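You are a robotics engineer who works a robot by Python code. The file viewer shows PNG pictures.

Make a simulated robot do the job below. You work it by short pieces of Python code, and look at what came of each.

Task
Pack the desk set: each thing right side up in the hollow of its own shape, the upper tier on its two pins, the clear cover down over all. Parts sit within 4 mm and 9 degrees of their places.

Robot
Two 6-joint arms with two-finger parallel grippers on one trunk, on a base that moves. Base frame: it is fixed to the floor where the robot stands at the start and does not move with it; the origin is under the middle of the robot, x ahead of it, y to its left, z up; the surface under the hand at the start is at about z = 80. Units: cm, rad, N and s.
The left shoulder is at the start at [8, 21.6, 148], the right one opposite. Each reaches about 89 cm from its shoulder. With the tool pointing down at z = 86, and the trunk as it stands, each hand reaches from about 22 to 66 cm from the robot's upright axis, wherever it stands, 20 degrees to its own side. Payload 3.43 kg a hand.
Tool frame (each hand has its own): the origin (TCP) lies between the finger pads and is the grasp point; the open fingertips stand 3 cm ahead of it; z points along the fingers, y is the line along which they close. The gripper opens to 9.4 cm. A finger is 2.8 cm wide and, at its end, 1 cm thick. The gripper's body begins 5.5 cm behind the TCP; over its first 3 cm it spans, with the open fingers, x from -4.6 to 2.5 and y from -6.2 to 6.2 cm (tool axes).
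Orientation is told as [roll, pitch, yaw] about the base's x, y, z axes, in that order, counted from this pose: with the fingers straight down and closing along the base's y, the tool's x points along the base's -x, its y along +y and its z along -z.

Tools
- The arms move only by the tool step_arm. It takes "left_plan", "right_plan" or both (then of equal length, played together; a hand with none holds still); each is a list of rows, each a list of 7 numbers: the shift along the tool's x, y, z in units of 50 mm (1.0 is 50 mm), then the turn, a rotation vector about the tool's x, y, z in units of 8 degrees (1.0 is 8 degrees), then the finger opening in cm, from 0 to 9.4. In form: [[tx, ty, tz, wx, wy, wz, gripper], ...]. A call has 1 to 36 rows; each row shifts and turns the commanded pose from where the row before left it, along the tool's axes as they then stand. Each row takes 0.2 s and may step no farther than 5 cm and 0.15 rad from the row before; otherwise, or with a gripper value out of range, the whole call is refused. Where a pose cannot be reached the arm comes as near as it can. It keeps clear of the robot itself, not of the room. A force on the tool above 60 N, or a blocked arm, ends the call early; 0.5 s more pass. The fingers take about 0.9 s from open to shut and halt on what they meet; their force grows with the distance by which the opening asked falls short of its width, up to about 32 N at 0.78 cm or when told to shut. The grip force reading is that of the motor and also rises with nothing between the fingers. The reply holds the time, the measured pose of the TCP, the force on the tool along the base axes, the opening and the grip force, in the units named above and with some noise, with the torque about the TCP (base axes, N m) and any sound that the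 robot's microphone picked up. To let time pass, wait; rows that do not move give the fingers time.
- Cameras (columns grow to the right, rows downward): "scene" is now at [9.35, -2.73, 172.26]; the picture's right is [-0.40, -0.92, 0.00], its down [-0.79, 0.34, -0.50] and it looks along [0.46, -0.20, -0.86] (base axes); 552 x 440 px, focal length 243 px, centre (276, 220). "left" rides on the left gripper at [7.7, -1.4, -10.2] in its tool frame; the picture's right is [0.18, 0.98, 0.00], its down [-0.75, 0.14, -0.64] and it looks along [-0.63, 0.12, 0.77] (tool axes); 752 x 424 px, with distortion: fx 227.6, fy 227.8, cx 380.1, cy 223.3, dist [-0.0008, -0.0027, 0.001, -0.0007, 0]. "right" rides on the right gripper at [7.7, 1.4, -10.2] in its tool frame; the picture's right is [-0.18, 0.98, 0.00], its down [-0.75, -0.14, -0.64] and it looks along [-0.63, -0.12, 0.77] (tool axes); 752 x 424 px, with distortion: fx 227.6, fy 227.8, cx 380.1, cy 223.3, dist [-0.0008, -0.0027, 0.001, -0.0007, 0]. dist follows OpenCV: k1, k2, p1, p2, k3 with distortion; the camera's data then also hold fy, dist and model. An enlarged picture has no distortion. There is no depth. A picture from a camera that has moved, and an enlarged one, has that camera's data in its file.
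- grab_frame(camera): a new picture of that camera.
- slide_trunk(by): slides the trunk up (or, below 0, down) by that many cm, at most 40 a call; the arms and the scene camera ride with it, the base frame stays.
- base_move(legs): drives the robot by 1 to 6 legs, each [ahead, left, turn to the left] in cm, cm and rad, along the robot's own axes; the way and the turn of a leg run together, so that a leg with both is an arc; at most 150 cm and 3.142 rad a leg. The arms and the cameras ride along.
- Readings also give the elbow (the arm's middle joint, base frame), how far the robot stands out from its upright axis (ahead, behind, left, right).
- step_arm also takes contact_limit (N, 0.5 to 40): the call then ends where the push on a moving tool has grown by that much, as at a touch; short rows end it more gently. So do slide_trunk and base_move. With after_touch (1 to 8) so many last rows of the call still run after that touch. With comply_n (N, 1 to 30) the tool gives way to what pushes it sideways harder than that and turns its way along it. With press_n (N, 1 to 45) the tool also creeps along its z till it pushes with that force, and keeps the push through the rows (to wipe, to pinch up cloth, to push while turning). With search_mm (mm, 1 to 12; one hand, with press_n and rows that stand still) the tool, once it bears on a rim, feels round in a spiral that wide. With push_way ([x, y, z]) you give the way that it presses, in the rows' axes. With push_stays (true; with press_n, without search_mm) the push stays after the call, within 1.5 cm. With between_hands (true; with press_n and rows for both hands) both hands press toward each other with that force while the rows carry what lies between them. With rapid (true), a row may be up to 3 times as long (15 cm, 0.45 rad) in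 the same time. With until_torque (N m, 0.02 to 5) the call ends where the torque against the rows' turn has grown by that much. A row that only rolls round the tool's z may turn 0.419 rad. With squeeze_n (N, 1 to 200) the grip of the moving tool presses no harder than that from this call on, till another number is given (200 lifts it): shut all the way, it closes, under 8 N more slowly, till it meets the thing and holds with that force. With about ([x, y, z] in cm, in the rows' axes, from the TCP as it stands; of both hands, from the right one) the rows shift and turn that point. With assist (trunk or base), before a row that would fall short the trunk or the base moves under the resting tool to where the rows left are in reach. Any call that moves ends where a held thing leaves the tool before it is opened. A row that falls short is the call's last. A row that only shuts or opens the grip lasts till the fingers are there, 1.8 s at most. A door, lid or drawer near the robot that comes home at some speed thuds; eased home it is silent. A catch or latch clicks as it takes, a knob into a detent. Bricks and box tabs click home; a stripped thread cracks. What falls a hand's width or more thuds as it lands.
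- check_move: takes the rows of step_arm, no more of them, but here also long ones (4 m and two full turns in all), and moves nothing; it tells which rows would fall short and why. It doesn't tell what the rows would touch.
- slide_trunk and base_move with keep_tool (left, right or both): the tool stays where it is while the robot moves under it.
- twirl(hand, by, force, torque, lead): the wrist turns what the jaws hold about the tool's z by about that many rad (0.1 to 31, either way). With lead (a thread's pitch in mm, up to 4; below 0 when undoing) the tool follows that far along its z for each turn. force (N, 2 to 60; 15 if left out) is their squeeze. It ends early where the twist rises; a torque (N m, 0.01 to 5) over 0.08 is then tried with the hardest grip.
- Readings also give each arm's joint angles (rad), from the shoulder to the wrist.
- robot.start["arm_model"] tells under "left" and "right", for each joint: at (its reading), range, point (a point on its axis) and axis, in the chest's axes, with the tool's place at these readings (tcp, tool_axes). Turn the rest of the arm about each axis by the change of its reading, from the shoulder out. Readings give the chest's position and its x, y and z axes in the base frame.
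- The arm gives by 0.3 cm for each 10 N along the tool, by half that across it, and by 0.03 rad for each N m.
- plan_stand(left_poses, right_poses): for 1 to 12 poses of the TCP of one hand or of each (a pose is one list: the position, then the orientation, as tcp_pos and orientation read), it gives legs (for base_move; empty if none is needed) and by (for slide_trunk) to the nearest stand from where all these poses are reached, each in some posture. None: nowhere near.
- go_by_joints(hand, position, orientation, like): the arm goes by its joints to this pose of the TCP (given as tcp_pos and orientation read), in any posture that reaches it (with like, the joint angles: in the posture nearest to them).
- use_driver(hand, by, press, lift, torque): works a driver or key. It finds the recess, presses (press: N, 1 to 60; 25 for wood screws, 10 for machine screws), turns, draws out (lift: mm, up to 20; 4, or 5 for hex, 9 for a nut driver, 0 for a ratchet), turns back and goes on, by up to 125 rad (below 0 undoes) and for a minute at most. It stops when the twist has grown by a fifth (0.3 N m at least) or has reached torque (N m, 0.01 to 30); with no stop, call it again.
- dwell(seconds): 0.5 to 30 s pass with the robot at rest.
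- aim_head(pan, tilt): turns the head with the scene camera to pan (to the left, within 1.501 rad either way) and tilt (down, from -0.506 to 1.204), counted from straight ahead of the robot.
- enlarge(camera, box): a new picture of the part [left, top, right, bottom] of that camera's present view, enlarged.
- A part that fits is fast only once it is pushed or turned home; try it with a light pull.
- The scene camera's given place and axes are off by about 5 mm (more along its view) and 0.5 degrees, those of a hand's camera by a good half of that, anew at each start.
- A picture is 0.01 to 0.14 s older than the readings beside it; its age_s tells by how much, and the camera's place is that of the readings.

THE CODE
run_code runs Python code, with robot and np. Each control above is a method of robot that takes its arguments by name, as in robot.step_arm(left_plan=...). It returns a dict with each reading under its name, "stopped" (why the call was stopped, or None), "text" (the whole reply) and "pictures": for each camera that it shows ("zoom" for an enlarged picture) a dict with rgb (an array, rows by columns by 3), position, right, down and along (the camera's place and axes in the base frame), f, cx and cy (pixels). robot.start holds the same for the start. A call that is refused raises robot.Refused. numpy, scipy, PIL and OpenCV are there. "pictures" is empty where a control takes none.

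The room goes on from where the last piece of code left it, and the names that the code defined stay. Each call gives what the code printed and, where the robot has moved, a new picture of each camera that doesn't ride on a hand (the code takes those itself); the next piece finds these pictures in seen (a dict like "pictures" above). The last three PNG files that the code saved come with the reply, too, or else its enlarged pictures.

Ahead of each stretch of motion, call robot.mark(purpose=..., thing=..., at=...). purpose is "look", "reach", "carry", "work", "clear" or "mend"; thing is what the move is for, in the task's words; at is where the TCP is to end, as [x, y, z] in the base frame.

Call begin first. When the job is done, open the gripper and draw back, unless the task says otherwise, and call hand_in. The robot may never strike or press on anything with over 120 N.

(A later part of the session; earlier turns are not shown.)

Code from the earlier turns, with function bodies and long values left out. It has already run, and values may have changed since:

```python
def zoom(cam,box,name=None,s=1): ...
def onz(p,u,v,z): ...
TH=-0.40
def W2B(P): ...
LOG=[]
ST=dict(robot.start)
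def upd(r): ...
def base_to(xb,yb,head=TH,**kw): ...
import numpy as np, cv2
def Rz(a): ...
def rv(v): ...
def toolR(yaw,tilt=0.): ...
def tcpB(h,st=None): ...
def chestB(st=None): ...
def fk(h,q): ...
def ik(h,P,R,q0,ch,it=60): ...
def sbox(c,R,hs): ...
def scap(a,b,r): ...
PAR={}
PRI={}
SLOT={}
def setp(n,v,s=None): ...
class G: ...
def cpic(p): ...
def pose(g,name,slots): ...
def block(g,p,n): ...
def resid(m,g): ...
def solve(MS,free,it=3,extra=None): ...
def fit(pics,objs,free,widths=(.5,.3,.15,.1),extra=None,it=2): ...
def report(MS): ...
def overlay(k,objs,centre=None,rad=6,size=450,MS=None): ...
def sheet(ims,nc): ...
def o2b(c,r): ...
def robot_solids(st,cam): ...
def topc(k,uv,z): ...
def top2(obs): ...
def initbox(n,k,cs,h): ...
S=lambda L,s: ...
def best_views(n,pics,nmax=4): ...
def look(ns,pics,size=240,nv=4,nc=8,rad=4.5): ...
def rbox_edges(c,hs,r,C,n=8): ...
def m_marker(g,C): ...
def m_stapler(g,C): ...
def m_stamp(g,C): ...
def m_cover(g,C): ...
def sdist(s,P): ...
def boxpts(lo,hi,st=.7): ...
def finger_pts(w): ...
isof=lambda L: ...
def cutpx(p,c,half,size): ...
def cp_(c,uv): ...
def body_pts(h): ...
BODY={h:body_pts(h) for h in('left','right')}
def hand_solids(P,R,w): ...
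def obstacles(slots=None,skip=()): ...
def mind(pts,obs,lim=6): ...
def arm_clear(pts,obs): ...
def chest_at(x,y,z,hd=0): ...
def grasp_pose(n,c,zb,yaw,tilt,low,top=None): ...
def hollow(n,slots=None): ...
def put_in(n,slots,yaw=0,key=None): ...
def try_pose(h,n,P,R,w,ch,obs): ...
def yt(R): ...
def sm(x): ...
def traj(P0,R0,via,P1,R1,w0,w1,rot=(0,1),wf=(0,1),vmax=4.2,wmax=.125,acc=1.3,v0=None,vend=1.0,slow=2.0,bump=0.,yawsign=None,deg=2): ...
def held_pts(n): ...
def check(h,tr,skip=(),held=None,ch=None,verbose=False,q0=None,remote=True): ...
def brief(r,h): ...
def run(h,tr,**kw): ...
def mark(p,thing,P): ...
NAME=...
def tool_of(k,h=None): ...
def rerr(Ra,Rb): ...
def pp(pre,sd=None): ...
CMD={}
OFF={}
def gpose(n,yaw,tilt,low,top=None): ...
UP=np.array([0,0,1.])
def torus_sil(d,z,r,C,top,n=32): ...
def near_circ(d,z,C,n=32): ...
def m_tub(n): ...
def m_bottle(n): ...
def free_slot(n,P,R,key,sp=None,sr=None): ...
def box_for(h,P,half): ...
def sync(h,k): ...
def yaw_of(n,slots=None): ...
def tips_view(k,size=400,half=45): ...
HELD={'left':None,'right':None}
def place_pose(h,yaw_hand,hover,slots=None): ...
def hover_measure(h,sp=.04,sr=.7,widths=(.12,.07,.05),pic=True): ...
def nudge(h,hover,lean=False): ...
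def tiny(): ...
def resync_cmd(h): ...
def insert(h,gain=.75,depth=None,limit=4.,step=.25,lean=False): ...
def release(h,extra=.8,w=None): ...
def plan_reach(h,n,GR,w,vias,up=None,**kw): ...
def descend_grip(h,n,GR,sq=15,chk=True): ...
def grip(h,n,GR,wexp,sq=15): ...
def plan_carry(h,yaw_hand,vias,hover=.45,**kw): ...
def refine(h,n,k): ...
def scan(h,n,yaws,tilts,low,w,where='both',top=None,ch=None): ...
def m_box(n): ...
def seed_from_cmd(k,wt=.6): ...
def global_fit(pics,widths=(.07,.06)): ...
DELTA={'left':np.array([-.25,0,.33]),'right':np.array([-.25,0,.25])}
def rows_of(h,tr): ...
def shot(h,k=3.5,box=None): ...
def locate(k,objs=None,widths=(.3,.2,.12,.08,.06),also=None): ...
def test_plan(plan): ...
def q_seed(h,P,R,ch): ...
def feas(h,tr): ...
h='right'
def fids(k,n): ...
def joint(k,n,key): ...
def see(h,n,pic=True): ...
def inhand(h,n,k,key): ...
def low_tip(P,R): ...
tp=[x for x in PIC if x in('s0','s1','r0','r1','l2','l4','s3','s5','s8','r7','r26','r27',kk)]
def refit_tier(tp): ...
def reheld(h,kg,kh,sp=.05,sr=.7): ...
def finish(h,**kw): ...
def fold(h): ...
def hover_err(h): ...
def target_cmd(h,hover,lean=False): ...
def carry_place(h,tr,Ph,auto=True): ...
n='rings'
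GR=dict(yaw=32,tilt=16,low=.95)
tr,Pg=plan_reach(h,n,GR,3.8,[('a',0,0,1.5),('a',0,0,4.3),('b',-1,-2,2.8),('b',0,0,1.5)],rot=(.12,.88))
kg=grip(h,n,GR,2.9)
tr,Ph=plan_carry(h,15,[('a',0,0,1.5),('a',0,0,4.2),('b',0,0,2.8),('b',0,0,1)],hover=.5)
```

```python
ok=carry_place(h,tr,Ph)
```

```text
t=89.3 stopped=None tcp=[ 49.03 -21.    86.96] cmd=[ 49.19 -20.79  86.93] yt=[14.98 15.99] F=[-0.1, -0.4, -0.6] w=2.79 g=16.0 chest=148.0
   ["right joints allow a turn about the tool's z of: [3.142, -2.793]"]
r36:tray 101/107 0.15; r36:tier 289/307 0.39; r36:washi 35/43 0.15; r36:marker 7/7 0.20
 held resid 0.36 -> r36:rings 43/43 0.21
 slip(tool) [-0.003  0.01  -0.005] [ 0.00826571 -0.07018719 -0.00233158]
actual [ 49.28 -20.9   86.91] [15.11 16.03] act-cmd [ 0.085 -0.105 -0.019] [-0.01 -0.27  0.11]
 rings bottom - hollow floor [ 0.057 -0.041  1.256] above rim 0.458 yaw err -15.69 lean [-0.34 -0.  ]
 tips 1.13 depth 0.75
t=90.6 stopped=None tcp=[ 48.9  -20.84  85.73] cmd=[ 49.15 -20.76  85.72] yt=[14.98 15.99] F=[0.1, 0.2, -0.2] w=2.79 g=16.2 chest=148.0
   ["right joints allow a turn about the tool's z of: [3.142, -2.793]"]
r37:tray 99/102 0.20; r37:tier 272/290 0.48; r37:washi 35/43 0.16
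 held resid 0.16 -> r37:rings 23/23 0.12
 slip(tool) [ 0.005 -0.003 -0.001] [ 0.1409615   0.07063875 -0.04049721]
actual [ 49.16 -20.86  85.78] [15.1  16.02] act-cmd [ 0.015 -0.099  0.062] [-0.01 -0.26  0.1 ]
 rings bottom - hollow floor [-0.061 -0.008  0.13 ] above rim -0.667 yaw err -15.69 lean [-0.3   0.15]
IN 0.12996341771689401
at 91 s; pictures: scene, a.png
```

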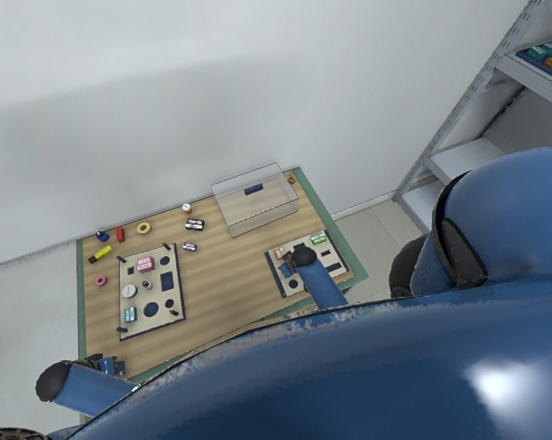

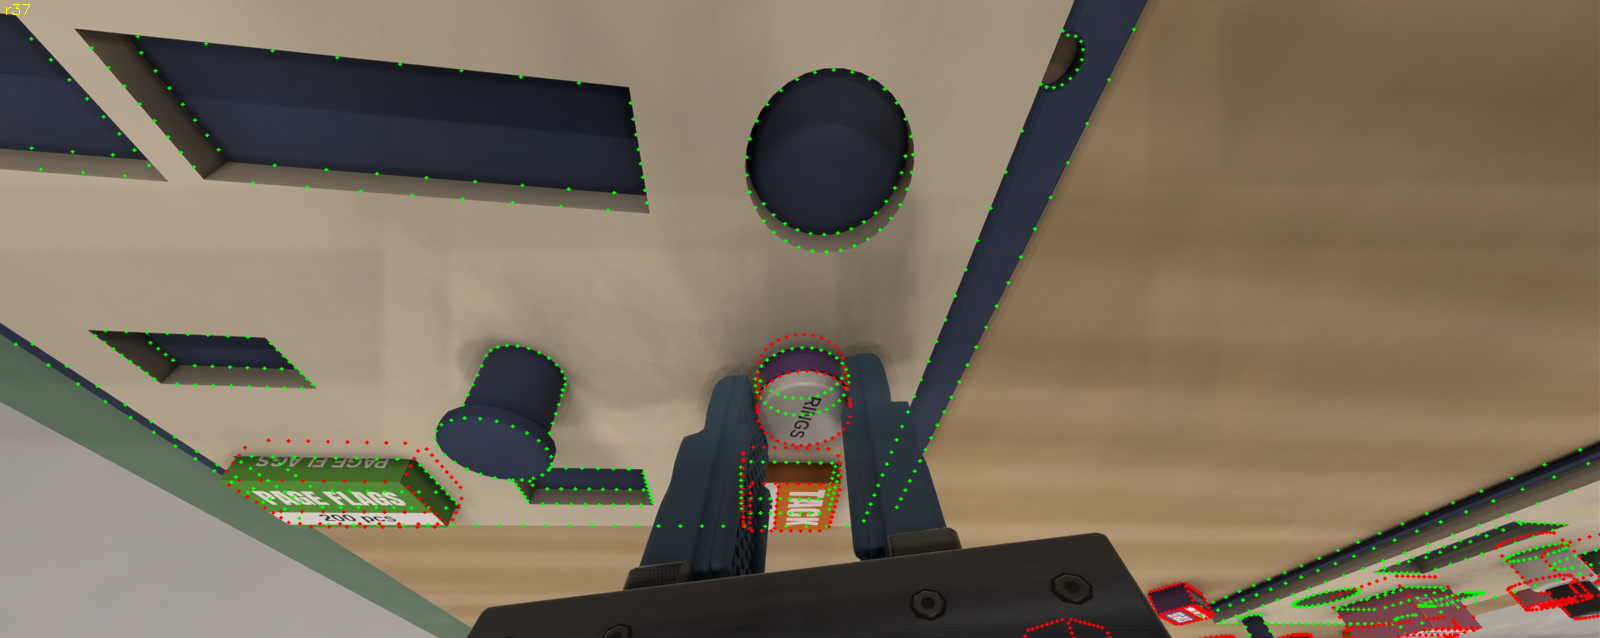

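```python
release(h,.7)
PRI['tier.hd']=(.9,.1)
tp+=['r29','r32','r33','r36','r37']
MS,sd=fit(['r36','r37'],['tier'],lambda x:x.startswith(('tier.stapler.','tier.h')),(.2,.1))
sd=refit_tier(tp); pp('tier')
zz=zoom('scene',[340,0,552,240],'a.png',2)
g_=seen['scene']
for uv in[(400,195),(330,217),(430,225)]: print(uv,np.round(W2B(onz(g_,*uv,0))))
for uv in[(495,65),(552,85),(428,160),(460,180)]: print(uv,[np.round(W2B(onz(g_,*uv,z))) for z in(40,80,120)])
```

```text
t=91.4 stopped=None tcp=[ 48.91 -20.85  85.72] cmd=[ 49.15 -20.76  85.72] yt=[14.98 15.99] F=[-0.2, -1.1, -1.5] w=3.51 g=0.0 chest=148.0
   ["right joints allow a turn about the tool's z of: [3.142, -2.793]"]
s0:tier 91/94 0.19; r0:tier 104/116 0.14; s1:tier 287/290 0.31; r1:tier 42/46 0.11; l2:tier 246/290 0.14; s3:tier 289/290 0.29; l4:tier 251/295 0.15; s5:tier 289/290 0.27; r7:tier 38/43 0.14; s8:tier 349/357 0.25; r26:tier 38/43 0.22; r27:tier 43/48 0.49; r28:tier 221/240 0.12; r29:tier 214/234 0.16; r32:tier 219/241 0.11; r33:tier 204/224 0.14; r36:tier 287/306 0.11; r37:tier 265/284 0.11
tier {'@0.x': 49.688, '@0.y': -29.173, '@0.yaw': -91.087, '.t': 0.395, '.d': 0.798, '.L': 24.817, '.W': 19.447, '.L2': 28.409, '.kd': 2.758, '.kh': 4.186, '.ku': 0.003, '.kv': 0.005, '.hu': 13.023, '.hv': -8.517, '.hd': 0.894, '.tack.u': -8.502, '.tack.v': 6.41, '.tack.a': 4.065, '.tack.b': 4.072, '.rings.u': -8.503, '.rings.v': 0.006, '.rings.a': 3.059, '.rings.b': 0.0, '.washi.u': -8.502, '.washi.v': -6.399, '.washi.a': 3.654, '.washi.b': 0.0, '.staples.u': -0.0, '.staples.v': 6.408, '.staples.a': 5.169, '.staples.b': 2.767, '.flags.u': 8.505, '.flags.v': 6.397, '.flags.a': 5.973, '.flags.b': 3.544, '.marker.u': 0.001, '.marker.v': -6.4, '.marker.a': 8.973, '.marker.b': 2.376, '.eraser.u': 8.503, '.eraser.v': 0.004, '.eraser.a':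 4.177, '.eraser.b': 1.976, '.stapler.u': 8.5, '.stapler.v': -6.4, '.stapler.a': 6.572, '.stapler.b': 2.577, '.ks': 2.188, '.kt': 0.3}
(400, 195) [  96. -153.    0.]
(330, 217) [101. -86.   0.]
(430, 225) [  62. -157.    0.]
(495, 65) [array([ 173., -307.,   40.]), array([ 128., -216.,   80.]), array([  82., -124.,  120.])]
(552, 85) [array([ 127., -328.,   40.]), array([  95., -230.,   80.]), array([  64., -132.,  120.])]
(428, 160) [array([  97., -158.,   40.]), array([  75., -111.,   80.]), array([ 52., -65., 120.])]
(460, 180) [array([  73., -165.,   40.]), array([  58., -117.,   80.]), array([ 43., -68., 120.])]
at 91 s; pictures: scene, a.png
```

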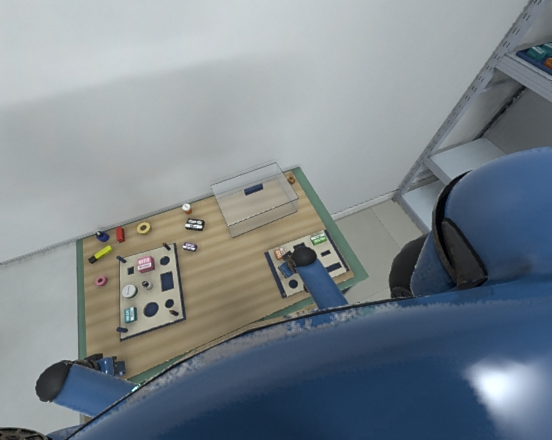

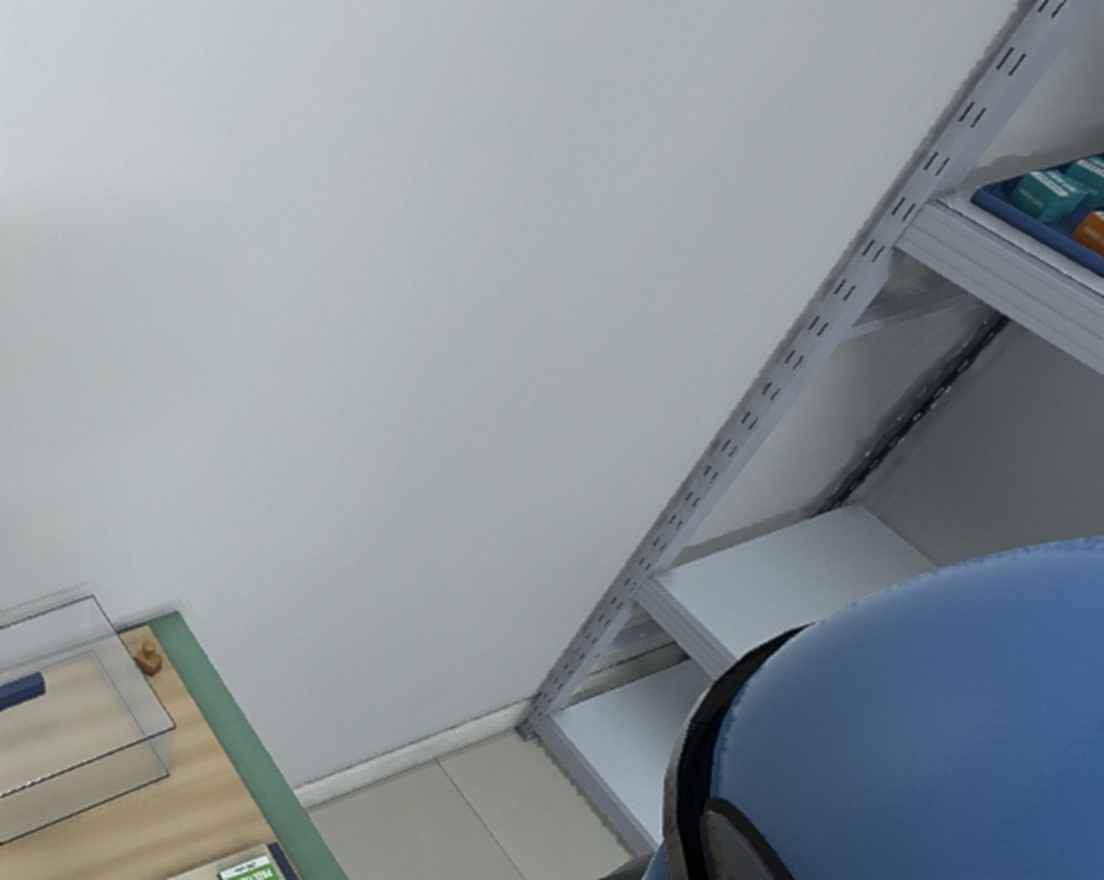

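```python
setp('stapler.a',6.4,.01);setp('stapler.b',2.4,.01);setp('marker.a',8.8,.01);setp('marker.b',2.2,.01)
def arm_geo(h,P,R,ch,w=4):
    q,e,mg,pts=ik(h,P,R,q_seed(h,P,R,ch),ch)
    sol=[('arm',scap(pts[1],pts[3],6.3)),('arm',scap(pts[3],pts[5],5.2)),('arm',scap(pts[5],P-R[:,2]*10,4.5)),('arm',sbox(P+R@[2.5,0,-5],R,[7.5,6.2,8]))]
    return q,e,mg,pts,sol
for chz,y0 in((128,-2),(122,6)):
  ch=chest_at(14,y0,chz); L=[]
  for n_,t_ in(('eraser',4),('stapler',24),('marker',6),('washi',16)):
    if (y0==6)!=(n_=='marker'): continue
    par,c,_=hollow(n_); P,R=grasp_pose(n_,c,c[2],-91,t_,.9); q,e,mg,pts,sol=arm_geo('left',P,R,ch); L.append((n_,P,R,pts))
    print(n_,round(e,2),np.round(q,2),np.round(pts[3]),np.round(pts[5]))
  for az,rr,z,tl in((-55,52,100,28),(-65,50,100,28),(-75,48,98,28),(-85,46,98,28)):
    P=np.array([22+rr*np.cos(np.radians(az)),y0-21.6+rr*np.sin(np.radians(az)),z]); R=toolR(az,tl); q,e,mg,pts,sol=arm_geo('right',P,R,ch)
    print('  park',az,np.round(P),round(e,2),np.round(mg.min(),2),np.round(pts[3]),'bench',arm_clear(pts,obstacles()),[(n_,min(mind(BODY['left']@R_.T+P_,sol,30)[0],arm_clear(p_,sol)[0])) for n_,P_,R_,p_ in L])
```

```text
eraser 0.0 [-1.11  0.88  0.    0.75  0.03 -1.56 -0.48] [ 35.  -8. 108.] [ 50. -36. 106.]
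stapler 0.0 [-1.15  0.52  0.    1.35  0.17 -1.49 -0.42] [31.  0. 98.] [ 43. -28. 104.]
washi 0.0 [-1.01  0.19  0.    1.87  0.16 -1.83 -0.52] [28. 11. 93.] [ 44. -14. 105.]
  park -55 [ 52. -66. 100.] 0.0 0.08 [ 33. -39.  97.] bench (9.9, 'table') [('eraser', 4.11), ('stapler', -1.24), ('washi', 10.88)]
  park -65 [ 43. -69. 100.] 0.0 0.05 [ 29. -39.  96.] bench (9.8, 'table') [('eraser', 7.1), ('stapler', 1.99), ('washi', 12.39)]
  park -75 [ 34. -70.  98.] 0.0 0.08 [ 26. -38.  95.] bench (10.1, 'table') [('eraser', 8.6), ('stapler', 5.69), ('washi', 13.0)]
  park -85 [ 26. -69.  98.] 0.0 0.05 [ 23. -37.  94.] bench (11.1, 'table') [('eraser', 9.7), ('stapler', 8.1), ('washi', 13.88)]
marker 0.0 [-1.2   0.75  0.    1.19  0.04 -1.83 -0.38] [32.  2. 98.] [ 43. -27. 106.]
  park -55 [ 52. -58. 100.] 2.4 0.0 [ 35. -34.  93.] bench (6.3, 'tier') [('marker', -2.81)]
  park -65 [ 43. -61. 100.] 3.6 0.0 [ 31. -35.  93.] bench (6.0, 'table') [('marker', 1.14)]
  park -75 [ 34. -62.  98.] 3.03 0.0 [ 27. -34.  91.] bench (6.3, 'table') [('marker', 4.7)]
  park -85 [ 26. -61.  98.] 4.1 0.0 [ 24. -33.  90.] bench (8.0, 'table') [('marker', 6.2)]
at 91 s; pictures: none, as the robot has not moved
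```

```python
h='right'; P0,R0,w0=CMD[h]; Pk=np.array([30.,-70,95]); Rk=toolR(-75,31)
tr=traj(P0,R0,[P0+[0,0,1.5],P0+[0,0,6],np.array([49,-45,94.])],Pk,Rk,w0,w0,rot=(.1,1),vend=3,vmax=4.6,wmax=.14)
check(h,tr)
for z_ in(128,122): print(try_pose('right','none',Pk,Rk,3.5,chest_at(14,-2,z_),obstacles()))
mark('clear',NAME['rings'],Pk); r=run(h,tr)
h='left'; n='eraser'; kk=see(h,n)
```

```text
23 rows; ik -0.0 -@0 | mg 0.44 j0@22 | ext 17.2 -@22 | fing 0.58 rings@0 | body 6 -@0 | arm 16.6 tier@0 | other 22.5 arm@11
   right hand would fall short: row 8, 9, 10, 11, 12, 13, 14, 15, 16 (row 8: the arm would meet the robot's body; short by 2.6 cm and 0.087 rad; another posture of the arm reaches the last pose; with assist the robot looks for a place from which the rows are in reach)
OK  ext 39.8 mg 0.21(j5) fing (6, '-') body (6, '-') arm (10.2, 'table')
OK  ext 37.8 mg 0.03(j5) fing (6, '-') body (6, '-') arm (6.7, 'table')
t=93.2 stopped=None tcp=[ 48.96 -33.64  93.08] cmd=[ 30. -70.  95.] yt=[ 4.36 17.48] F=[0.0, -1.4, 0.0] w=3.51 g=0.0 chest=148.0
   ["right hand out of reach, approached as far as the arm can: row 8 (row 8: the arm would meet the robot's body; short by 2.7 cm and 0.087 rad)", "right joints allow a turn about the tool's z of: [0.0, -2.443]"]
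l38:tray 50/50 0.22; l38:eraser 76/76 0.34
 eraser vs before [ 0.045 -0.012  0.   ] [0.  0.  0.1]
actual [40.52 41.56 86.68] [-0.19  4.02] act-cmd [-0.005 -0.12   0.054] [-0.2  -0.02  0.03]
at 93 s; pictures: scene, a.png
```

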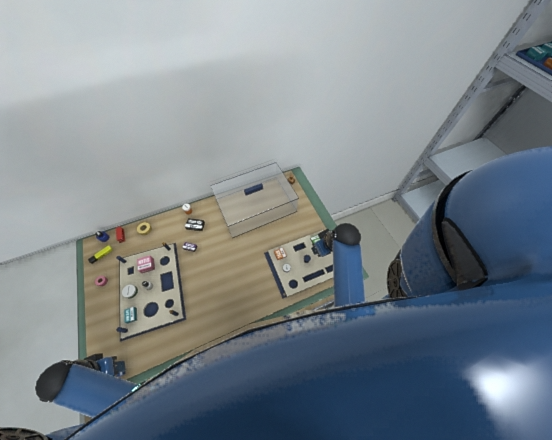

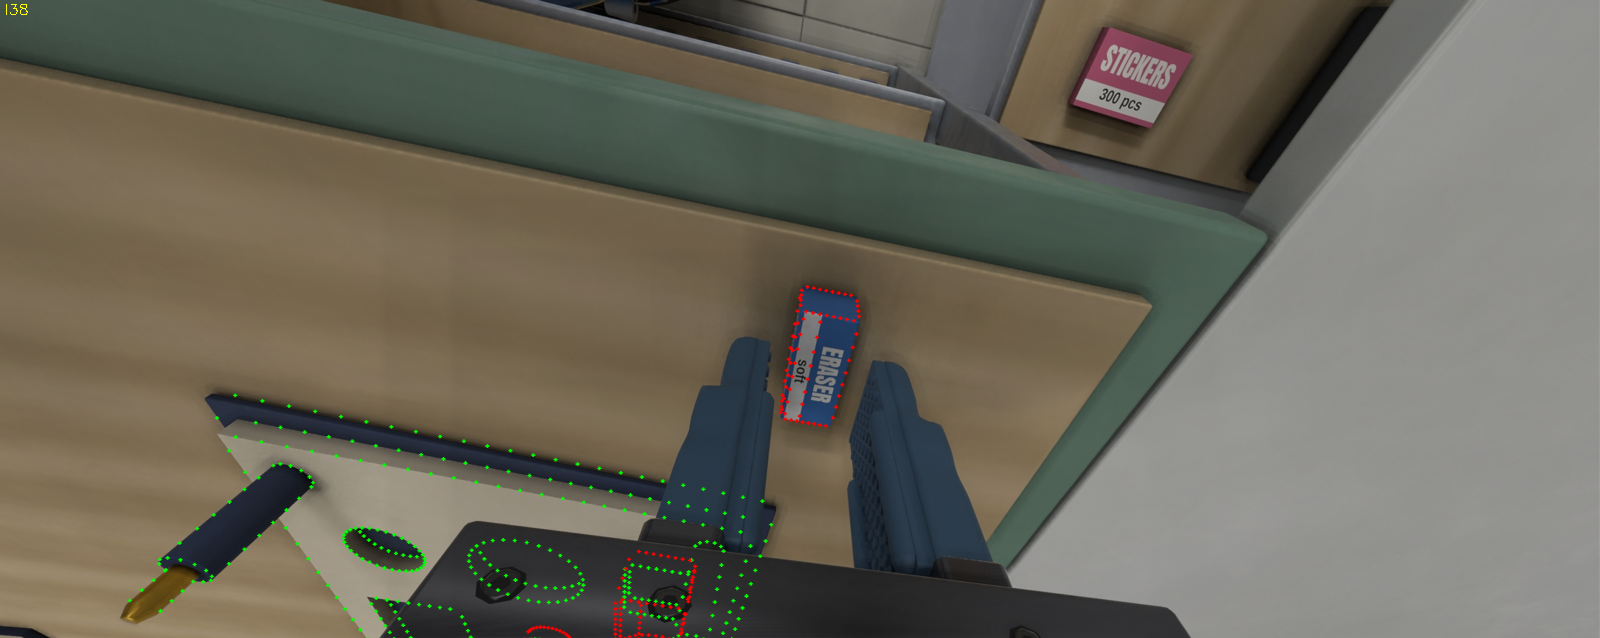

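```python
_check=check
def check(h,tr,skip=(),held=None,ch=None,verbose=False,q0=None,remote=True):
    q=_check(h,tr,skip,held,ch,verbose,q0,False)
    if ch is None:
        t=robot.check_move(**{h+'_plan':rows_of(h,tr)[:36]})['text']
        if not t.startswith('every row'): print(t); raise RuntimeError('would fall short')
    return q
def run(h,tr,**kw):
    r=upd(robot.step_arm(**{h+'_plan':rows_of(h,tr)},**kw)); CMD[h]=tr[-1]; brief(r,h)
    P,R=tcpB(h)
    if np.linalg.norm(P+R@DELTA[h]-CMD[h][0])>1.0 or 'out of reach' in r['text']:
        CMD[h]=(P+R@DELTA[h],R,tr[-1][2]); OFF[h]=np.zeros(3); print('  !! aim reset to the reading')
    return r
h='right'; P,R=tcpB(h); CMD[h]=(P+R@DELTA[h],R,3.5); OFF[h]=np.zeros(3)
print(LOG[-1]['right_joint angles'],robot.check_move(right_plan=[[0,0,0,0,0,0,3.5]])['text'])
P0,R0,w0=CMD[h]; Pk=np.array([31.,-72,95]); Rk=toolR(-75,31)
tr=traj(P0,R0,[np.array([60,-45,94.]),np.array([50,-67,95.])],Pk,Rk,w0,w0,rot=(0,1),vend=3,vmax=4.6,wmax=.14)
check(h,tr,verbose=False)
for z_ in(128,122): print(try_pose('right','none',Pk,Rk,3.5,chest_at(14,-2,z_),obstacles()))
mark('clear',NAME['rings'],Pk); r=run(h,tr); tiny()
```

```text
[0.476, -0.342, 0.0, 2.028, 0.164, -1.428, -0.55] every row is in reach
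20 rows; ik -0.0 -@0 | mg 0.45 j0@19 | ext 15.7 -@19 | fing 4.75 tier@0 | body 6 -@0 | arm 22.3 tier@0 | other 24 -@0
OK  ext 41.7 mg 0.24(j5) fing (6, '-') body (6, '-') arm (10.4, 'table')
OK  ext 39.9 mg 0.06(j5) fing (6, '-') body (6, '-') arm (6.8, 'table')
t=97.7 stopped=None tcp=[ 30.69 -71.47  95.35] cmd=[ 31. -72.  95.] yt=[-74.99  31.4 ] F=[-0.8, 0.6, 0.3] w=3.51 g=0.0 chest=148.0
   ["right joints allow a turn about the tool's z of: [2.967, -2.793]"]
at 98 s; pictures: scene, t.png
```

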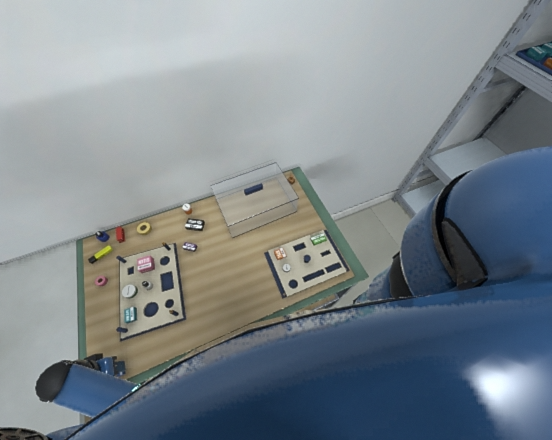

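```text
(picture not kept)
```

```python
h='left'; n='eraser'; GR=dict(yaw=yaw_of(n),tilt=4,low=.95)
kg=grip(h,n,GR,1.8); refine(h,n,kg)
for z_ in(131,128):
    A2=chest_at(14,-2,z_); print(z_)
    Ph,Rh=place_pose(h,-91,-.8); print('eraser',try_pose(h,n,Ph,Rh,2.5,A2,obstacles()))
    test_plan([('staples','left',A2,-36,-1.1,10,.85,5),('staples','left',A2,-126,-91.1,8,.85,2.6),('washi','left',A2,25,-65,14,.85,3.5),('stapler','left',A2,-1.1,-91.1,26,1.1,2.2)])
```

```text
3 rows; ik -0.0 -@0 | mg 0.53 j5@0 | ext 17.1 -@2 | fing 0.95 table@2 | body 6 -@0 | arm 16.0 tray@2 | other 24 -@0
t=99.7 stopped=None tcp=[40.26 41.71 85.37] cmd=[40.58 41.78 84.84] yt=[-0.12  4.13] F=[0.4, -0.5, 0.3] w=1.71 g=15.2 chest=147.99
   ["left joints allow a turn about the tool's z of: [2.094, -3.84]"]
l39:tray 45/47 0.18; l39:eraser 40/41 0.38
 moved by [-0.116 -0.112  0.   ] [0.   0.   0.18]
actual [40.45 41.6  84.94] [-0.11  4.07] act-cmd [-0.127 -0.181  0.095] [-0.15 -0.07  0.  ]
 in tool [ 0.162 -0.041  4.08 ] yaw rel 0.18 tips above its bottom 0.989
l23:eraser 65/65 0.53; l38:eraser 76/76 0.34; l39:eraser 40/41 0.35
{'eraser.a': 3.991, 'eraser.b': 1.789, 'eraser.h': 1.763}
 in tool [ 0.162 -0.041  4.08 ]
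131
eraser OK  ext 67.1 mg 0.56(j5) fing (1.82, 'flags') body (6, '-') arm (15.5, 'tier')
staples l pick  OK  ext 55.3 mg 0.28(j5) fing (1.91, 'tray') body (2.53, 'tray') arm (6.9, 'tray')
          place OK  ext 62.8 mg 0.40(j5) fing (1.27, 'flags') body (5.4, 'tier') arm (14.5, 'tier')
staples l pick  OK  ext 63.9 mg 0.38(j5) fing (1.5, 'tier') body (6, '-') arm (13.9, 'cover')
          place OK  ext 62.5 mg 0.40(j5) fing (1.44, 'tier') body (5.63, 'tier') arm (15.2, 'cover')
washi   l pick  OK  ext 58.0 mg 0.43(j5) fing (4.47, 'ltable') body (5.76, 'tray') arm (9.8, 'tray')
          place OK  ext 47.7 mg 0.27(j5) fing (1.38, 'rings') body (6, '-') arm (10.8, 'table')
stapler l pick  OK  ext 67.0 mg 0.59(j3) fing (1.83, 'ink') body (1.59, 'tray') arm (9.9, 'wall')
          place OK  ext 58.5 mg 0.62(j5) fing (5.13, 'tier') body (4.89, 'tier') arm (13.7, 'tier')
128
eraser OK  ext 66.0 mg 0.44(j5) fing (1.82, 'flags') body (6, '-') arm (15.1, 'tier')
staples l pick  OK  ext 54.0 mg 0.20(j5) fing (1.91, 'tray') body (2.53, 'tray') arm (5.0, 'tray')
          place OK  ext 61.7 mg 0.31(j5) fing (1.27, 'flags') body (5.4, 'tier') arm (14.1, 'tier')
staples l pick  OK  ext 62.8 mg 0.29(j5) fing (1.5, 'tier') body (6, '-') arm (13.9, 'cover')
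          place OK  ext 61.4 mg 0.32(j5) fing (1.44, 'tier') body (5.63, 'tier') arm (14.9, 'tier')
washi   l pick  OK  ext 56.7 mg 0.35(j5) fing (4.47, 'ltable') body (5.76, 'tray') arm (8.2, 'tray')
          place OK  ext 46.2 mg 0.18(j5) fing (1.38, 'rings') body (6, '-') arm (8.1, 'table')
stapler l pick  OK  ext 65.8 mg 0.74(j3) fing (1.83, 'ink') body (1.59, 'tray') arm (9.9, 'wall')
          place OK  ext 57.2 mg 0.54(j5) fing (5.13, 'tier') body (4.89, 'tier') arm (11.5, 'table')
at 100 s; pictures: scene, g.png
```

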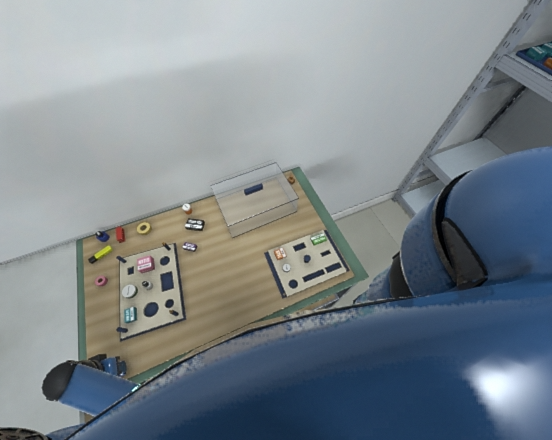

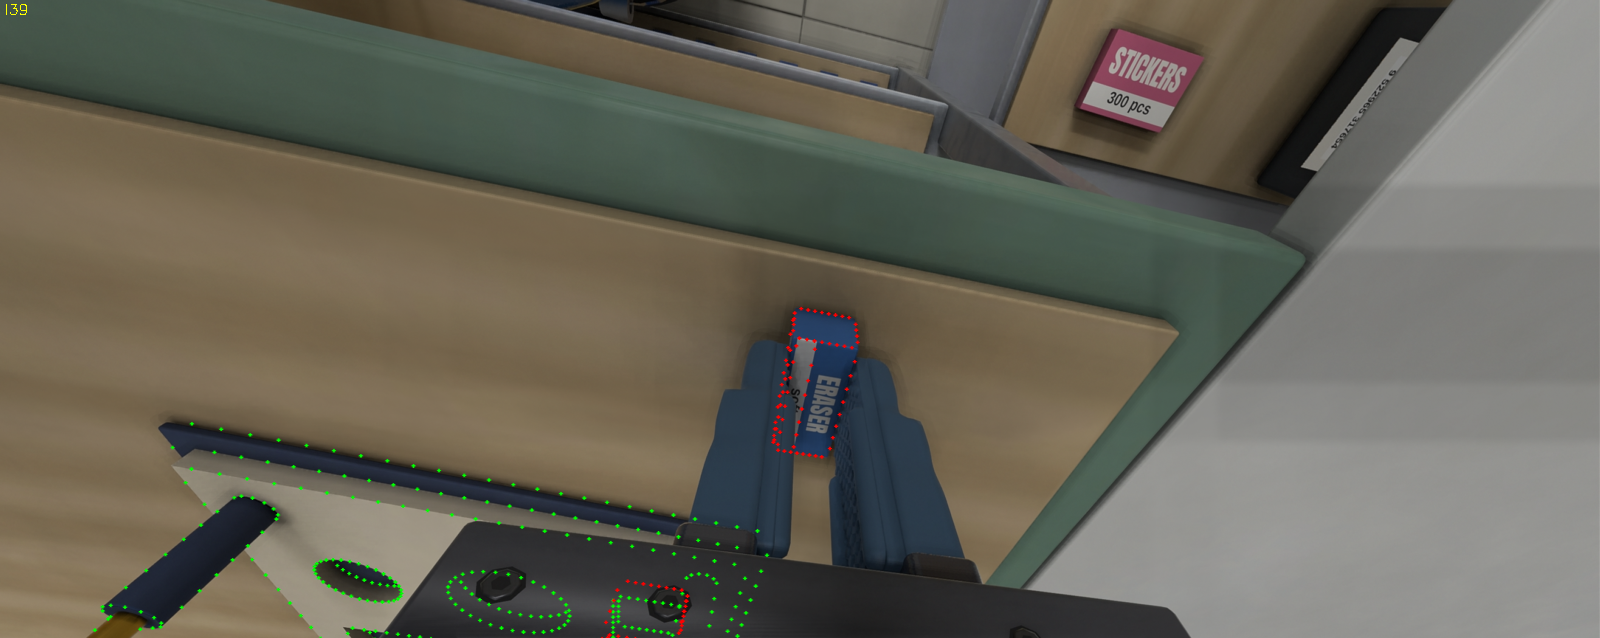

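```python
Ph,Rh=place_pose(h,-91,.5); P0,R0,w0=CMD[h]; Pm=np.array([49.6,-27,91.8])
tr=traj(P0,R0,[P0+[0,0,1.5],P0+[0,0,7.5],np.array([44,20,94.5]),np.array([48,-8,93.])],Pm,Rh,0,0,rot=(.08,.95),v0=1,vend=3,vmax=4.6,wmax=.14)
q=check(h,tr,held=HELD[h])
print(try_pose(h,n,Pm,Rh,1.7,chest_at(14,-2,130),obstacles()))
mark('carry',NAME[n],Ph-UP*1.3); r=run(h,tr)
def slide(by,keep):
    kw=dict(keep_tool=keep) if keep else {}
    r=upd(robot.slide_trunk(by=by,**kw))
    for h_ in('left','right'):
        if not(keep==h_ or keep=='both'): P,R,w=CMD[h_]; CMD[h_]=(P+UP*by,R,w)
        brief(r,h_)
    return r
r=slide(-18,'both')
```

```text
26 rows; ik -0.0 -@0 | mg 0.31 j5@14 | ext 4.3 -@25 | fing 1.69 table@0 | body 6 -@0 | arm 16.6 tray@0 | other 12.5 arm@25 | held 0.7 table@0
  held: [0.7, 1.84, 4.01, 5.84, 6, 6, 6, 6, 4.57, 3.78, 5.23, 6, 6, 6, 6, 6, 6, 6, 6, 6, 6, 5.04, 4.78, 3.21, 2.82, 2.77]
left hand would fall short: row 5, 6, 7, 8, 9, 10, 11, 12 (row 5: the arm would meet the robot's body; short by 2.7 cm and 0.0 rad; no clear posture reaches the last pose from here; it does with the base -7.1 cm ahead and -7.1 to the left; it does with the tool turned by [-0.244, 0.105, 0.0] rad about the base axes; with assist the robot looks for a place from which the rows are in reach)
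Traceback (most recent call last):
  File "code76", line 4, in <module>
    q=check(h,tr,held=HELD[h])
  File "code74", line 7, in check
    if not t.startswith('every row'): print(t); raise RuntimeError('would fall short')
                                                ^^^^^^^^^^^^^^^^^^^^^^^^^^^^^^^^^^^^^^
RuntimeError: would fall short
at 100 s; pictures: scene
```

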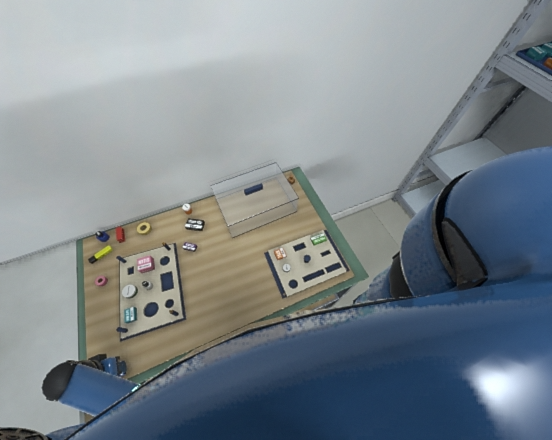

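```python
def feas(h,tr): return robot.check_move(**{h+'_plan':rows_of(h,tr)[:36]})['text'][:260]
def elbows(h,tr,ch=None):
    ch=ch or chestB(); q=np.array(ST[h+'_joint angles']); out=[]
    for P,R,w in tr:
        q,e,mg,pts=ik(h,P,R,q,ch); out.append(np.r_[q[:2],(pts[3]-ch[0])@ch[1]])
    return np.round(out,2)
tr=traj(P0,R0,[P0+[0,0,1.5],P0+[1.5,0,6],np.array([48,42,95.]),np.array([56,20,95.5]),np.array([54,-8,93.])],Pm,Rh,0,0,rot=(.08,.95),v0=1,vend=3,vmax=4.6,wmax=.14)
_check(h,tr,held=HELD[h],remote=False); print(feas(h,tr)); print(elbows(h,tr)); tiny()
```

```text
27 rows; ik -0.0 -@0 | mg 0.25 j5@6 | ext 4.3 -@26 | fing 1.71 table@0 | body 6 -@0 | arm 16.6 tray@0 | other 12.5 arm@26 | held 0.71 table@0
  held: [0.71, 1.87, 4.08, 5.54, 4.27, 3.63, 4.16, 5.92, 6, 4.9, 3.21, 3.54, 5.18, 6, 6, 6, 6, 6, 6, 6, 6, 6, 5.1, 4.79, 3.23, 2.82, 2.77]
left hand would fall short: row 26, 27 (row 26: the arm would meet the robot's body; short by 0.9 cm and 0.0 rad; no clear posture reaches the last pose from here; it does with the base -7.1 cm ahead and -7.1 to the left; it does with the tool turned by [-0.24
[[ 9.100e-01 -1.900e-01  5.980e+00  1.902e+01 -3.627e+01]
 [ 9.000e-01 -1.900e-01  5.920e+00  1.897e+01 -3.626e+01]
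 [ 8.800e-01 -1.900e-01  5.980e+00  1.913e+01 -3.628e+01]
 [ 8.300e-01 -1.500e-01  6.730e+00  2.020e+01 -3.637e+01]
 [ 7.800e-01 -1.100e-01  7.770e+00  2.136e+01 -3.641e+01]
 [ 7.000e-01 -1.000e-01  8.070e+00  2.164e+01 -3.641e+01]
 [ 5.800e-01 -1.100e-01  7.820e+00  2.145e+01 -3.641e+01]
 [ 4.600e-01 -1.200e-01  7.500e+00  2.132e+01 -3.641e+01]
 [ 3.500e-01 -1.200e-01  7.370e+00  2.134e+01 -3.641e+01]
 [ 2.400e-01 -1.200e-01  7.390e+00  2.142e+01 -3.641e+01]
 [ 1.400e-01 -1.100e-01  7.550e+00  2.150e+01 -3.641e+01]
 [ 4.000e-02 -1.100e-01  7.840e+00  2.155e+01 -3.641e+01]
 [-5.000e-02 -9.000e-02  8.250e+00  2.154e+01 -3.641e+01]
 [-1.500e-01 -8.000e-02  8.790e+00  2.144e+01 -3.640e+01]
 [-2.300e-01 -6.000e-02  9.420e+00  2.121e+01 -3.638e+01]
 [-3.200e-01 -4.000e-02  1.015e+01  2.084e+01 -3.634e+01]
 [-4.000e-01 -1.000e-02  1.096e+01  2.029e+01 -3.627e+01]
 [-4.800e-01  2.000e-02  1.186e+01  1.952e+01 -3.615e+01]
 [-5.600e-01  6.000e-02  1.283e+01  1.850e+01 -3.596e+01]
 [-6.400e-01  1.000e-01  1.386e+01  1.718e+01 -3.566e+01]
 [-7.100e-01  1.500e-01  1.492e+01  1.553e+01 -3.523e+01]
 [-7.900e-01  2.200e-01  1.599e+01  1.348e+01 -3.459e+01]
 [-8.600e-01  2.900e-01  1.704e+01  1.097e+01 -3.364e+01]
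 [-9.300e-01  3.800e-01  1.801e+01  8.040e+00 -3.228e+01]
 [-9.800e-01  4.600e-01  1.870e+01  5.510e+00 -3.087e+01]
 [-1.010e+00  5.100e-01  1.910e+01  3.810e+00 -2.978e+01]
 [-1.020e+00  5.300e-01  1.926e+01  3.130e+00 -2.930e+01]]
at 100 s; pictures: scene, t.png
```

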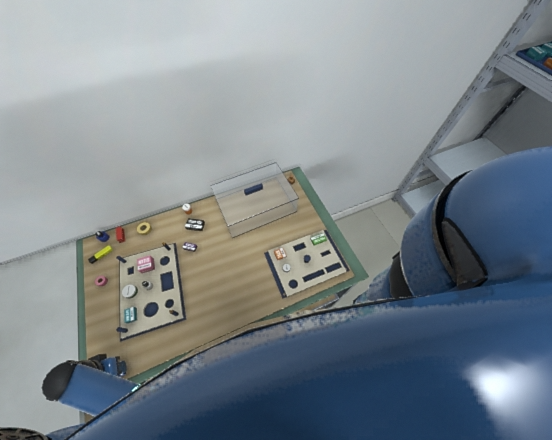

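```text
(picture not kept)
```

```python
np.set_printoptions(suppress=True)
base_tr=[tr[i] for i in(3,6,10,15,20)]
ch=chestB()
def pose_q(h,q):
    p,R,_,_=fk(h,q); R=ch[1]@R; return ch[1]@p+ch[0]+R@DELTA[h],R
for q1,q3 in((.1,1.8),(.3,1.6),(.5,1.3),(.75,1.1),(1.0,.8)):
    out=[]
    for q0 in(-.9,-.95,-1.0,-1.05,-1.1,-1.15,-1.2):
        a=pose_q(h,[-.6,q1,0,q3,0,-(q1+q3)+.1,0]); b=pose_q(h,[q0,q1,0,q3,0,-(q1+q3)+.1,0])
        t=feas(h,base_tr+[(*a,0),(*b,0)]); out.append('ok' if t.startswith('every') else t[27:40])
        if out[-1]!='ok': break
    print(q1,out)
tiny()
```

```text
0.1 ['ok', 'ok', 'ok', ' row 7 (row 7']
0.3 ['ok', 'ok', 'ok', ' row 7 (row 7']
0.5 ['ok', 'ok', 'ok', ' row 7 (row 7']
0.75 ['ok', 'ok', ' row 7 (row 7']
1.0 ['ok', ' row 7 (row 7']
at 100 s; pictures: scene, t.png
```

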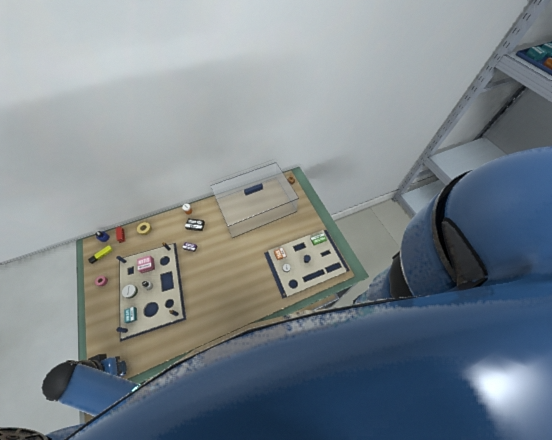

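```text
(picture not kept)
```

```python
def try_pose(h,n,P,R,w,ch,obs):
    q,e,mg,pts=ik(h,P,R,q_seed(h,P,R,ch),ch); wr=np.linalg.norm(pts[5]-pts[1])
    ob=[o for o in obs if o[0]!=n]; ob2=[o for o in ob if not(o[0] in('table','tray','tier') and o[1][0]=='b')]
    lim=np.interp(q[1],[.5,.75,1.0,1.3],[1.0,.96,.91,.85])
    return f"{'OK ' if e<.02 else 'NO '} ext {wr:.1f} mg {mg.min():.2f}(j{mg.argmin()}) chest {q[0]+lim:.2f} q1 {q[1]:.2f} fing {mind(finger_pts(w+.35)@R.T+P,ob2)} body {mind(BODY[h]@R.T+P,ob)} arm {arm_clear(pts,obs)}"
D=np.radians
S2=chest_at(8.8,3,129,D(-20)); S2l=chest_at(8.8,3,122,D(-20)); S3=chest_at(12.7,5,123,D(8)); S3h=chest_at(12.7,5,133,D(8))
Ph,Rh=place_pose(h,-91,-.8); print('eraser',try_pose(h,n,Ph,Rh,2.5,S2,obstacles()))
test_plan([('staples','left',S2,-36,-1.1,12,.85,5),('washi','left',S2,25,-65,14,.85,3.5),('stapler','left',S2,-1.1,-91.1,24,1.1,2.2),
 ('tape','left',S2,5,-60,22,.9,5.2),('ink','left',S2,18,0,29,3.15,2.2),('marker','left',S2l,-68.5,-91.1,3,.9,2.2),
 ('stamp','right',S3,27.7,-4.9,31,1.05,2.2),('pad','right',S3,59.4,-4.9,16,1,4.4),('glue','right',[S3,S3h],18,20,25,2.2,3.2)])
for st_ in([8.8,3,-20],[12.7,5,8]):
    print(st_,[round(st_[0]+20*np.cos(D(a))+22.5*abs(np.sin(D(a))),1) for a in(st_[2],)])
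```

```text
eraser OK  ext 66.5 mg 0.49(j5) chest 0.14 q1 0.89 fing (1.82, 'flags') body (6, '-') arm (15.3, 'tier')
staples l pick  OK  ext 52.5 mg 0.23(j5) chest 1.21 q1 0.35 fing (1.87, 'tray') body (2.5, 'tray') arm (4.7, 'tray')
          place OK  ext 61.7 mg 0.34(j5) chest 0.26 q1 0.66 fing (1.27, 'flags') body (5.26, 'tier') arm (14.1, 'tier')
washi   l pick  OK  ext 55.4 mg 0.34(j5) chest 1.82 q1 0.44 fing (4.47, 'ltable') body (5.76, 'tray') arm (8.0, 'tray')
          place OK  ext 46.8 mg 0.21(j5) chest 0.23 q1 0.18 fing (1.38, 'rings') body (6, '-') arm (8.5, 'table')
stapler l pick  OK  ext 64.9 mg 0.77(j5) chest 1.58 q1 0.77 fing (1.8, 'ink') body (2.03, 'tray') arm (9.2, 'wall')
          place OK  ext 58.3 mg 0.55(j5) chest 0.16 q1 0.52 fing (5.26, 'tier') body (5.11, 'tier') arm (12.7, 'table')
tape    l pick  OK  ext 63.1 mg 0.69(j5) chest 1.42 q1 0.69 fing (4.83, 'wall') body (2.69, 'tray') arm (8.7, 'tray')
          place NO  ext 40.1 mg 0.00(j5) chest 1.89 q1 -0.04 fing (1.17, 'clips') body (3.6, 'tray') arm (8.3, 'table')
ink     l pick  OK  ext 65.8 mg 0.74(j3) chest 1.62 q1 0.84 fing (1.95, 'wall') body (2.45, 'wall') arm (8.7, 'wall')
          place OK  ext 43.7 mg 0.43(j5) chest 1.39 q1 0.11 fing (1.15, 'notes') body (5.53, 'fluid') arm (5.3, 'tray')
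marker  l pick  OK  ext 67.7 mg 0.41(j5) chest 1.65 q1 1.08 fing (6, '-') body (5.75, 'wall') arm (6.5, 'wall')
          place NO  ext 54.7 mg 0.00(j5) chest 0.15 q1 0.57 fing (1.63, 'tier') body (5.65, 'tier') arm (6.8, 'table')
stamp   r pick  OK  ext 66.2 mg 0.65(j5) chest 1.58 q1 0.92 fing (1.79, 'cover') body (0.99, 'cover') arm (7.0, 'cover')
          place OK  ext 66.3 mg 0.64(j5) chest 0.13 q1 0.94 fing (0.55, 'notes') body (3.6, 'fluid') arm (9.2, 'tray')
pad     r pick  OK  ext 61.4 mg 0.34(j5) chest 0.80 q1 0.74 fing (3.04, 'glue') body (0.91, 'cover') arm (6.1, 'cover')
          place OK  ext 53.8 mg 0.11(j5) chest 0.28 q1 0.52 fing (0.85, 'fluid') body (2.19, 'tray') arm (6.5, 'table')
glue    r pick  OK  ext 64.8 mg 0.69(j5) chest 0.74 q1 0.88 fing (2.59, 'wall') body (2.65, 'wall') arm (8.1, 'cover')
          place OK  ext 50.0 mg 0.44(j5) chest 0.13 q1 0.19 fing (1.36, 'tape') body (1.93, 'tray') arm (11.1, 'tray')
[8.8, 3, -20] [np.float64(35.3)]
[12.7, 5, 8] [np.float64(35.6)]
at 100 s; pictures: none, as the robot has not moved
```

```python
def base_pose():
    cp,cR=chestB(); return cp*[1,1,0],np.arctan2(cR[1,0],cR[0,0])
def drive(xb,yb,hd,keep=None):
    c0,a0=base_pose(); r=base_to(xb,yb,TH+np.radians(hd),**(dict(keep_tool=keep) if keep else {})); c1,a1=base_pose(); Q=Rz(a1-a0)
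    for h_ in('left','right'):
        if not(keep==h_ or keep=='both'): P,R,w=CMD[h_]; CMD[h_]=(Q@(P-c0)+c1,Q@R,w)
        brief(r,h_)
    print('base',np.round(c1,2),round(np.degrees(a1),2)); return r
def slide(by,keep):
    kw=dict(keep_tool=keep) if keep else {}
    r=upd(robot.slide_trunk(by=by,**kw))
    for h_ in('left','right'):
        if not(keep==h_ or keep=='both'): P,R,w=CMD[h_]; CMD[h_]=(P+UP*by,R,w)
        brief(r,h_)
    return r
Ph,Rh=place_pose(h,-91,.5); Pm=np.array([49.6,-26,92.2]); c0,a0=base_pose(); Q=Rz(a0-D(-20))
Pa=Q@(Pm-[8.8,3,0])+c0; Ra=Q@Rh; print(Pa,yt(Ra))
tr=traj(P0,R0,[P0+[0,0,1.5],P0+[1.5,0,6],np.array([48,42,95.]),np.array([56,20,95.5])],Pa,Ra,0,0,rot=(.08,1),v0=1,vend=3,vmax=4.6,wmax=.14)
q=check(h,tr,held=HELD[h])
print(try_pose(h,n,Pm,Rh,1.7,S2,obstacles())); print(try_pose('right','none',CMD['right'][0],CMD['right'][1],3.5,S2,obstacles()))
```

```text
[ 62.2678243 -15.2127559  92.2      ] (np.float64(-71.04655128836643), np.float64(4.074708247597716))
24 rows; ik -0.0 -@0 | mg 0.25 j5@7 | ext 5.3 -@23 | fing 1.67 table@0 | body 6 -@0 | arm 16.6 tray@0 | other 24 -@0 | held 0.68 table@0
  held: [0.68, 1.77, 3.83, 5.81, 4.44, 3.66, 3.98, 5.31, 6, 5.61, 3.55, 3.38, 5.1, 6, 6, 6, 6, 6, 6, 6, 6, 6, 6, 6]
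NO  ext 54.6 mg 0.00(j5) chest 0.29 q1 0.56 fing (4.28, 'tier') body (6, '-') arm (13.5, 'table')
OK  ext 48.9 mg 0.36(j5) chest 1.79 q1 0.41 fing (6, '-') body (6, '-') arm (18.1, 'table')
at 100 s; pictures: scene
```

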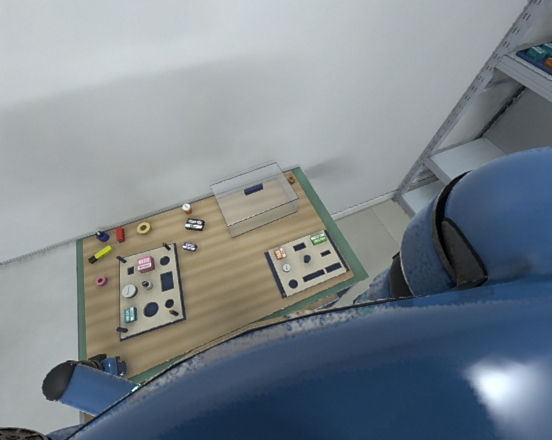

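```python
Pm=np.array([50,-30.6,92.0]); Pa=Q@(Pm-[8.8,3,0])+c0
tr=traj(P0,R0,[P0+[0,0,1.5],P0+[1.5,0,6],np.array([48,42,95.]),np.array([55,20,95.5])],Pa,Ra,0,0,rot=(.08,1),v0=1,vend=3,vmax=4.6,wmax=.14)
q=check(h,tr,held=HELD[h]); print(Pa)
t_=try_pose(h,n,Pm,Rh,1.7,chest_at(8.8,3,130,D(-20)),obstacles()); print(t_); assert t_.startswith('OK')
mark('carry',NAME[n],Ph-UP*1.3); r=run(h,tr)
r=drive(8.8,3,-20,'right')
```

```text
24 rows; ik -0.0 -@0 | mg 0.25 j5@6 | ext 1.7 -@23 | fing 1.71 table@0 | body 6 -@0 | arm 16.5 cover@23 | other 22.7 arm@23 | held 0.71 table@0
  held: [0.71, 1.88, 4.12, 5.52, 4.28, 3.66, 4.18, 6, 6, 4.06, 2.76, 4.11, 6, 6, 6, 6, 6, 6, 6, 6, 6, 6, 6, 6]
[ 64.23289059 -19.39109462  92.        ]
OK  ext 58.9 mg 0.11(j5) chest 0.24 q1 0.67 fing (3.86, 'tier') body (6, '-') arm (17.1, 'table')
t=105.0 stopped=None tcp=[ 64.18 -19.22  92.68] cmd=[ 64.23 -19.39  92.  ] yt=[-70.83   4.35] F=[-0.3, -0.3, -0.2] w=1.71 g=15.3 chest=147.99
   ["left joints allow a turn about the tool's z of: [2.443, -3.491]"]
t=108.6 stopped=None tcp=[ 50.03 -30.72  92.55] cmd=[ 49.98 -30.74  92.  ] yt=[-91.34   4.18] F=[-0.8, -0.2, -0.6] w=1.71 g=15.3 chest=147.9
t=108.6 stopped=None tcp=[ 30.73 -71.35  95.38] cmd=[ 31. -72.  95.] yt=[-75.29  31.28] F=[0.0, -0.1, -0.7] w=3.51 g=0.0 chest=147.9
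base [8.96 3.02 0.  ] -20.26
at 109 s; pictures: scene
```

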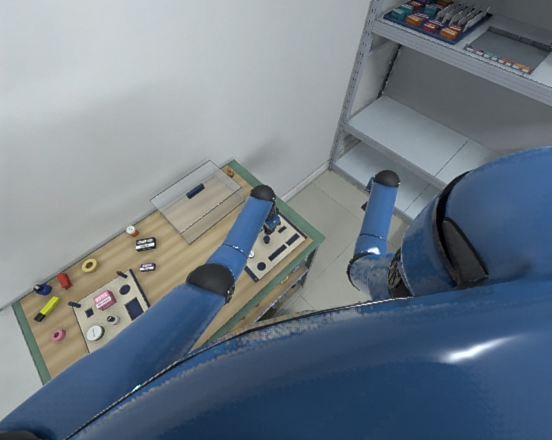

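```python
r=slide(-18,'both')
kk=hover_measure(h)
Ph,Rh=place_pose(h,-91,.5)
tr,Ph=plan_carry(h,-91,[('b',0,0,4.8),('b',0,0,2)],hover=.5,v0=None)
check(h,tr,held=HELD[h])
```

```text
t=111.8 stopped=None tcp=[ 49.94 -30.75  92.75] cmd=[ 49.98 -30.74  92.  ] yt=[-91.34   4.18] F=[-0.4, 0.5, -0.4] w=1.71 g=15.1 chest=130.02
t=111.8 stopped=None tcp=[ 30.72 -71.41  95.42] cmd=[ 31. -72.  95.] yt=[-75.29  31.28] F=[1.0, 0.4, 1.0] w=3.51 g=0.0 chest=130.02
l40:tier 199/220 0.23; l40:stamp 47/67 0.30
 held resid 0.41 -> l40:eraser 40/40 0.30
 slip(tool) [-0.007  0.004  0.009] [ 0.07514616  0.12776518 -0.1064383 ]
actual [ 50.02 -30.95  92.36] [-91.28   4.29] act-cmd [ 0.045 -0.205  0.356] [-0.21  0.09  0.24]
 eraser bottom - hollow floor [0.434 6.579 7.014] above rim 6.216 yaw err 0.08 lean [0.18 0.08]
8 rows; ik -0.0 -@0 | mg 0.12 j5@0 | ext 2.1 -@7 | fing 1.71 tier@7 | body 6 -@0 | arm 16.7 tier@7 | other 17.91 arm@3 | held 0.71 tier@7
  held: [3.15, 3.1, 4.35, 4.42, 3.12, 2.19, 1.34, 0.71]
at 112 s; pictures: scene, a.png
```

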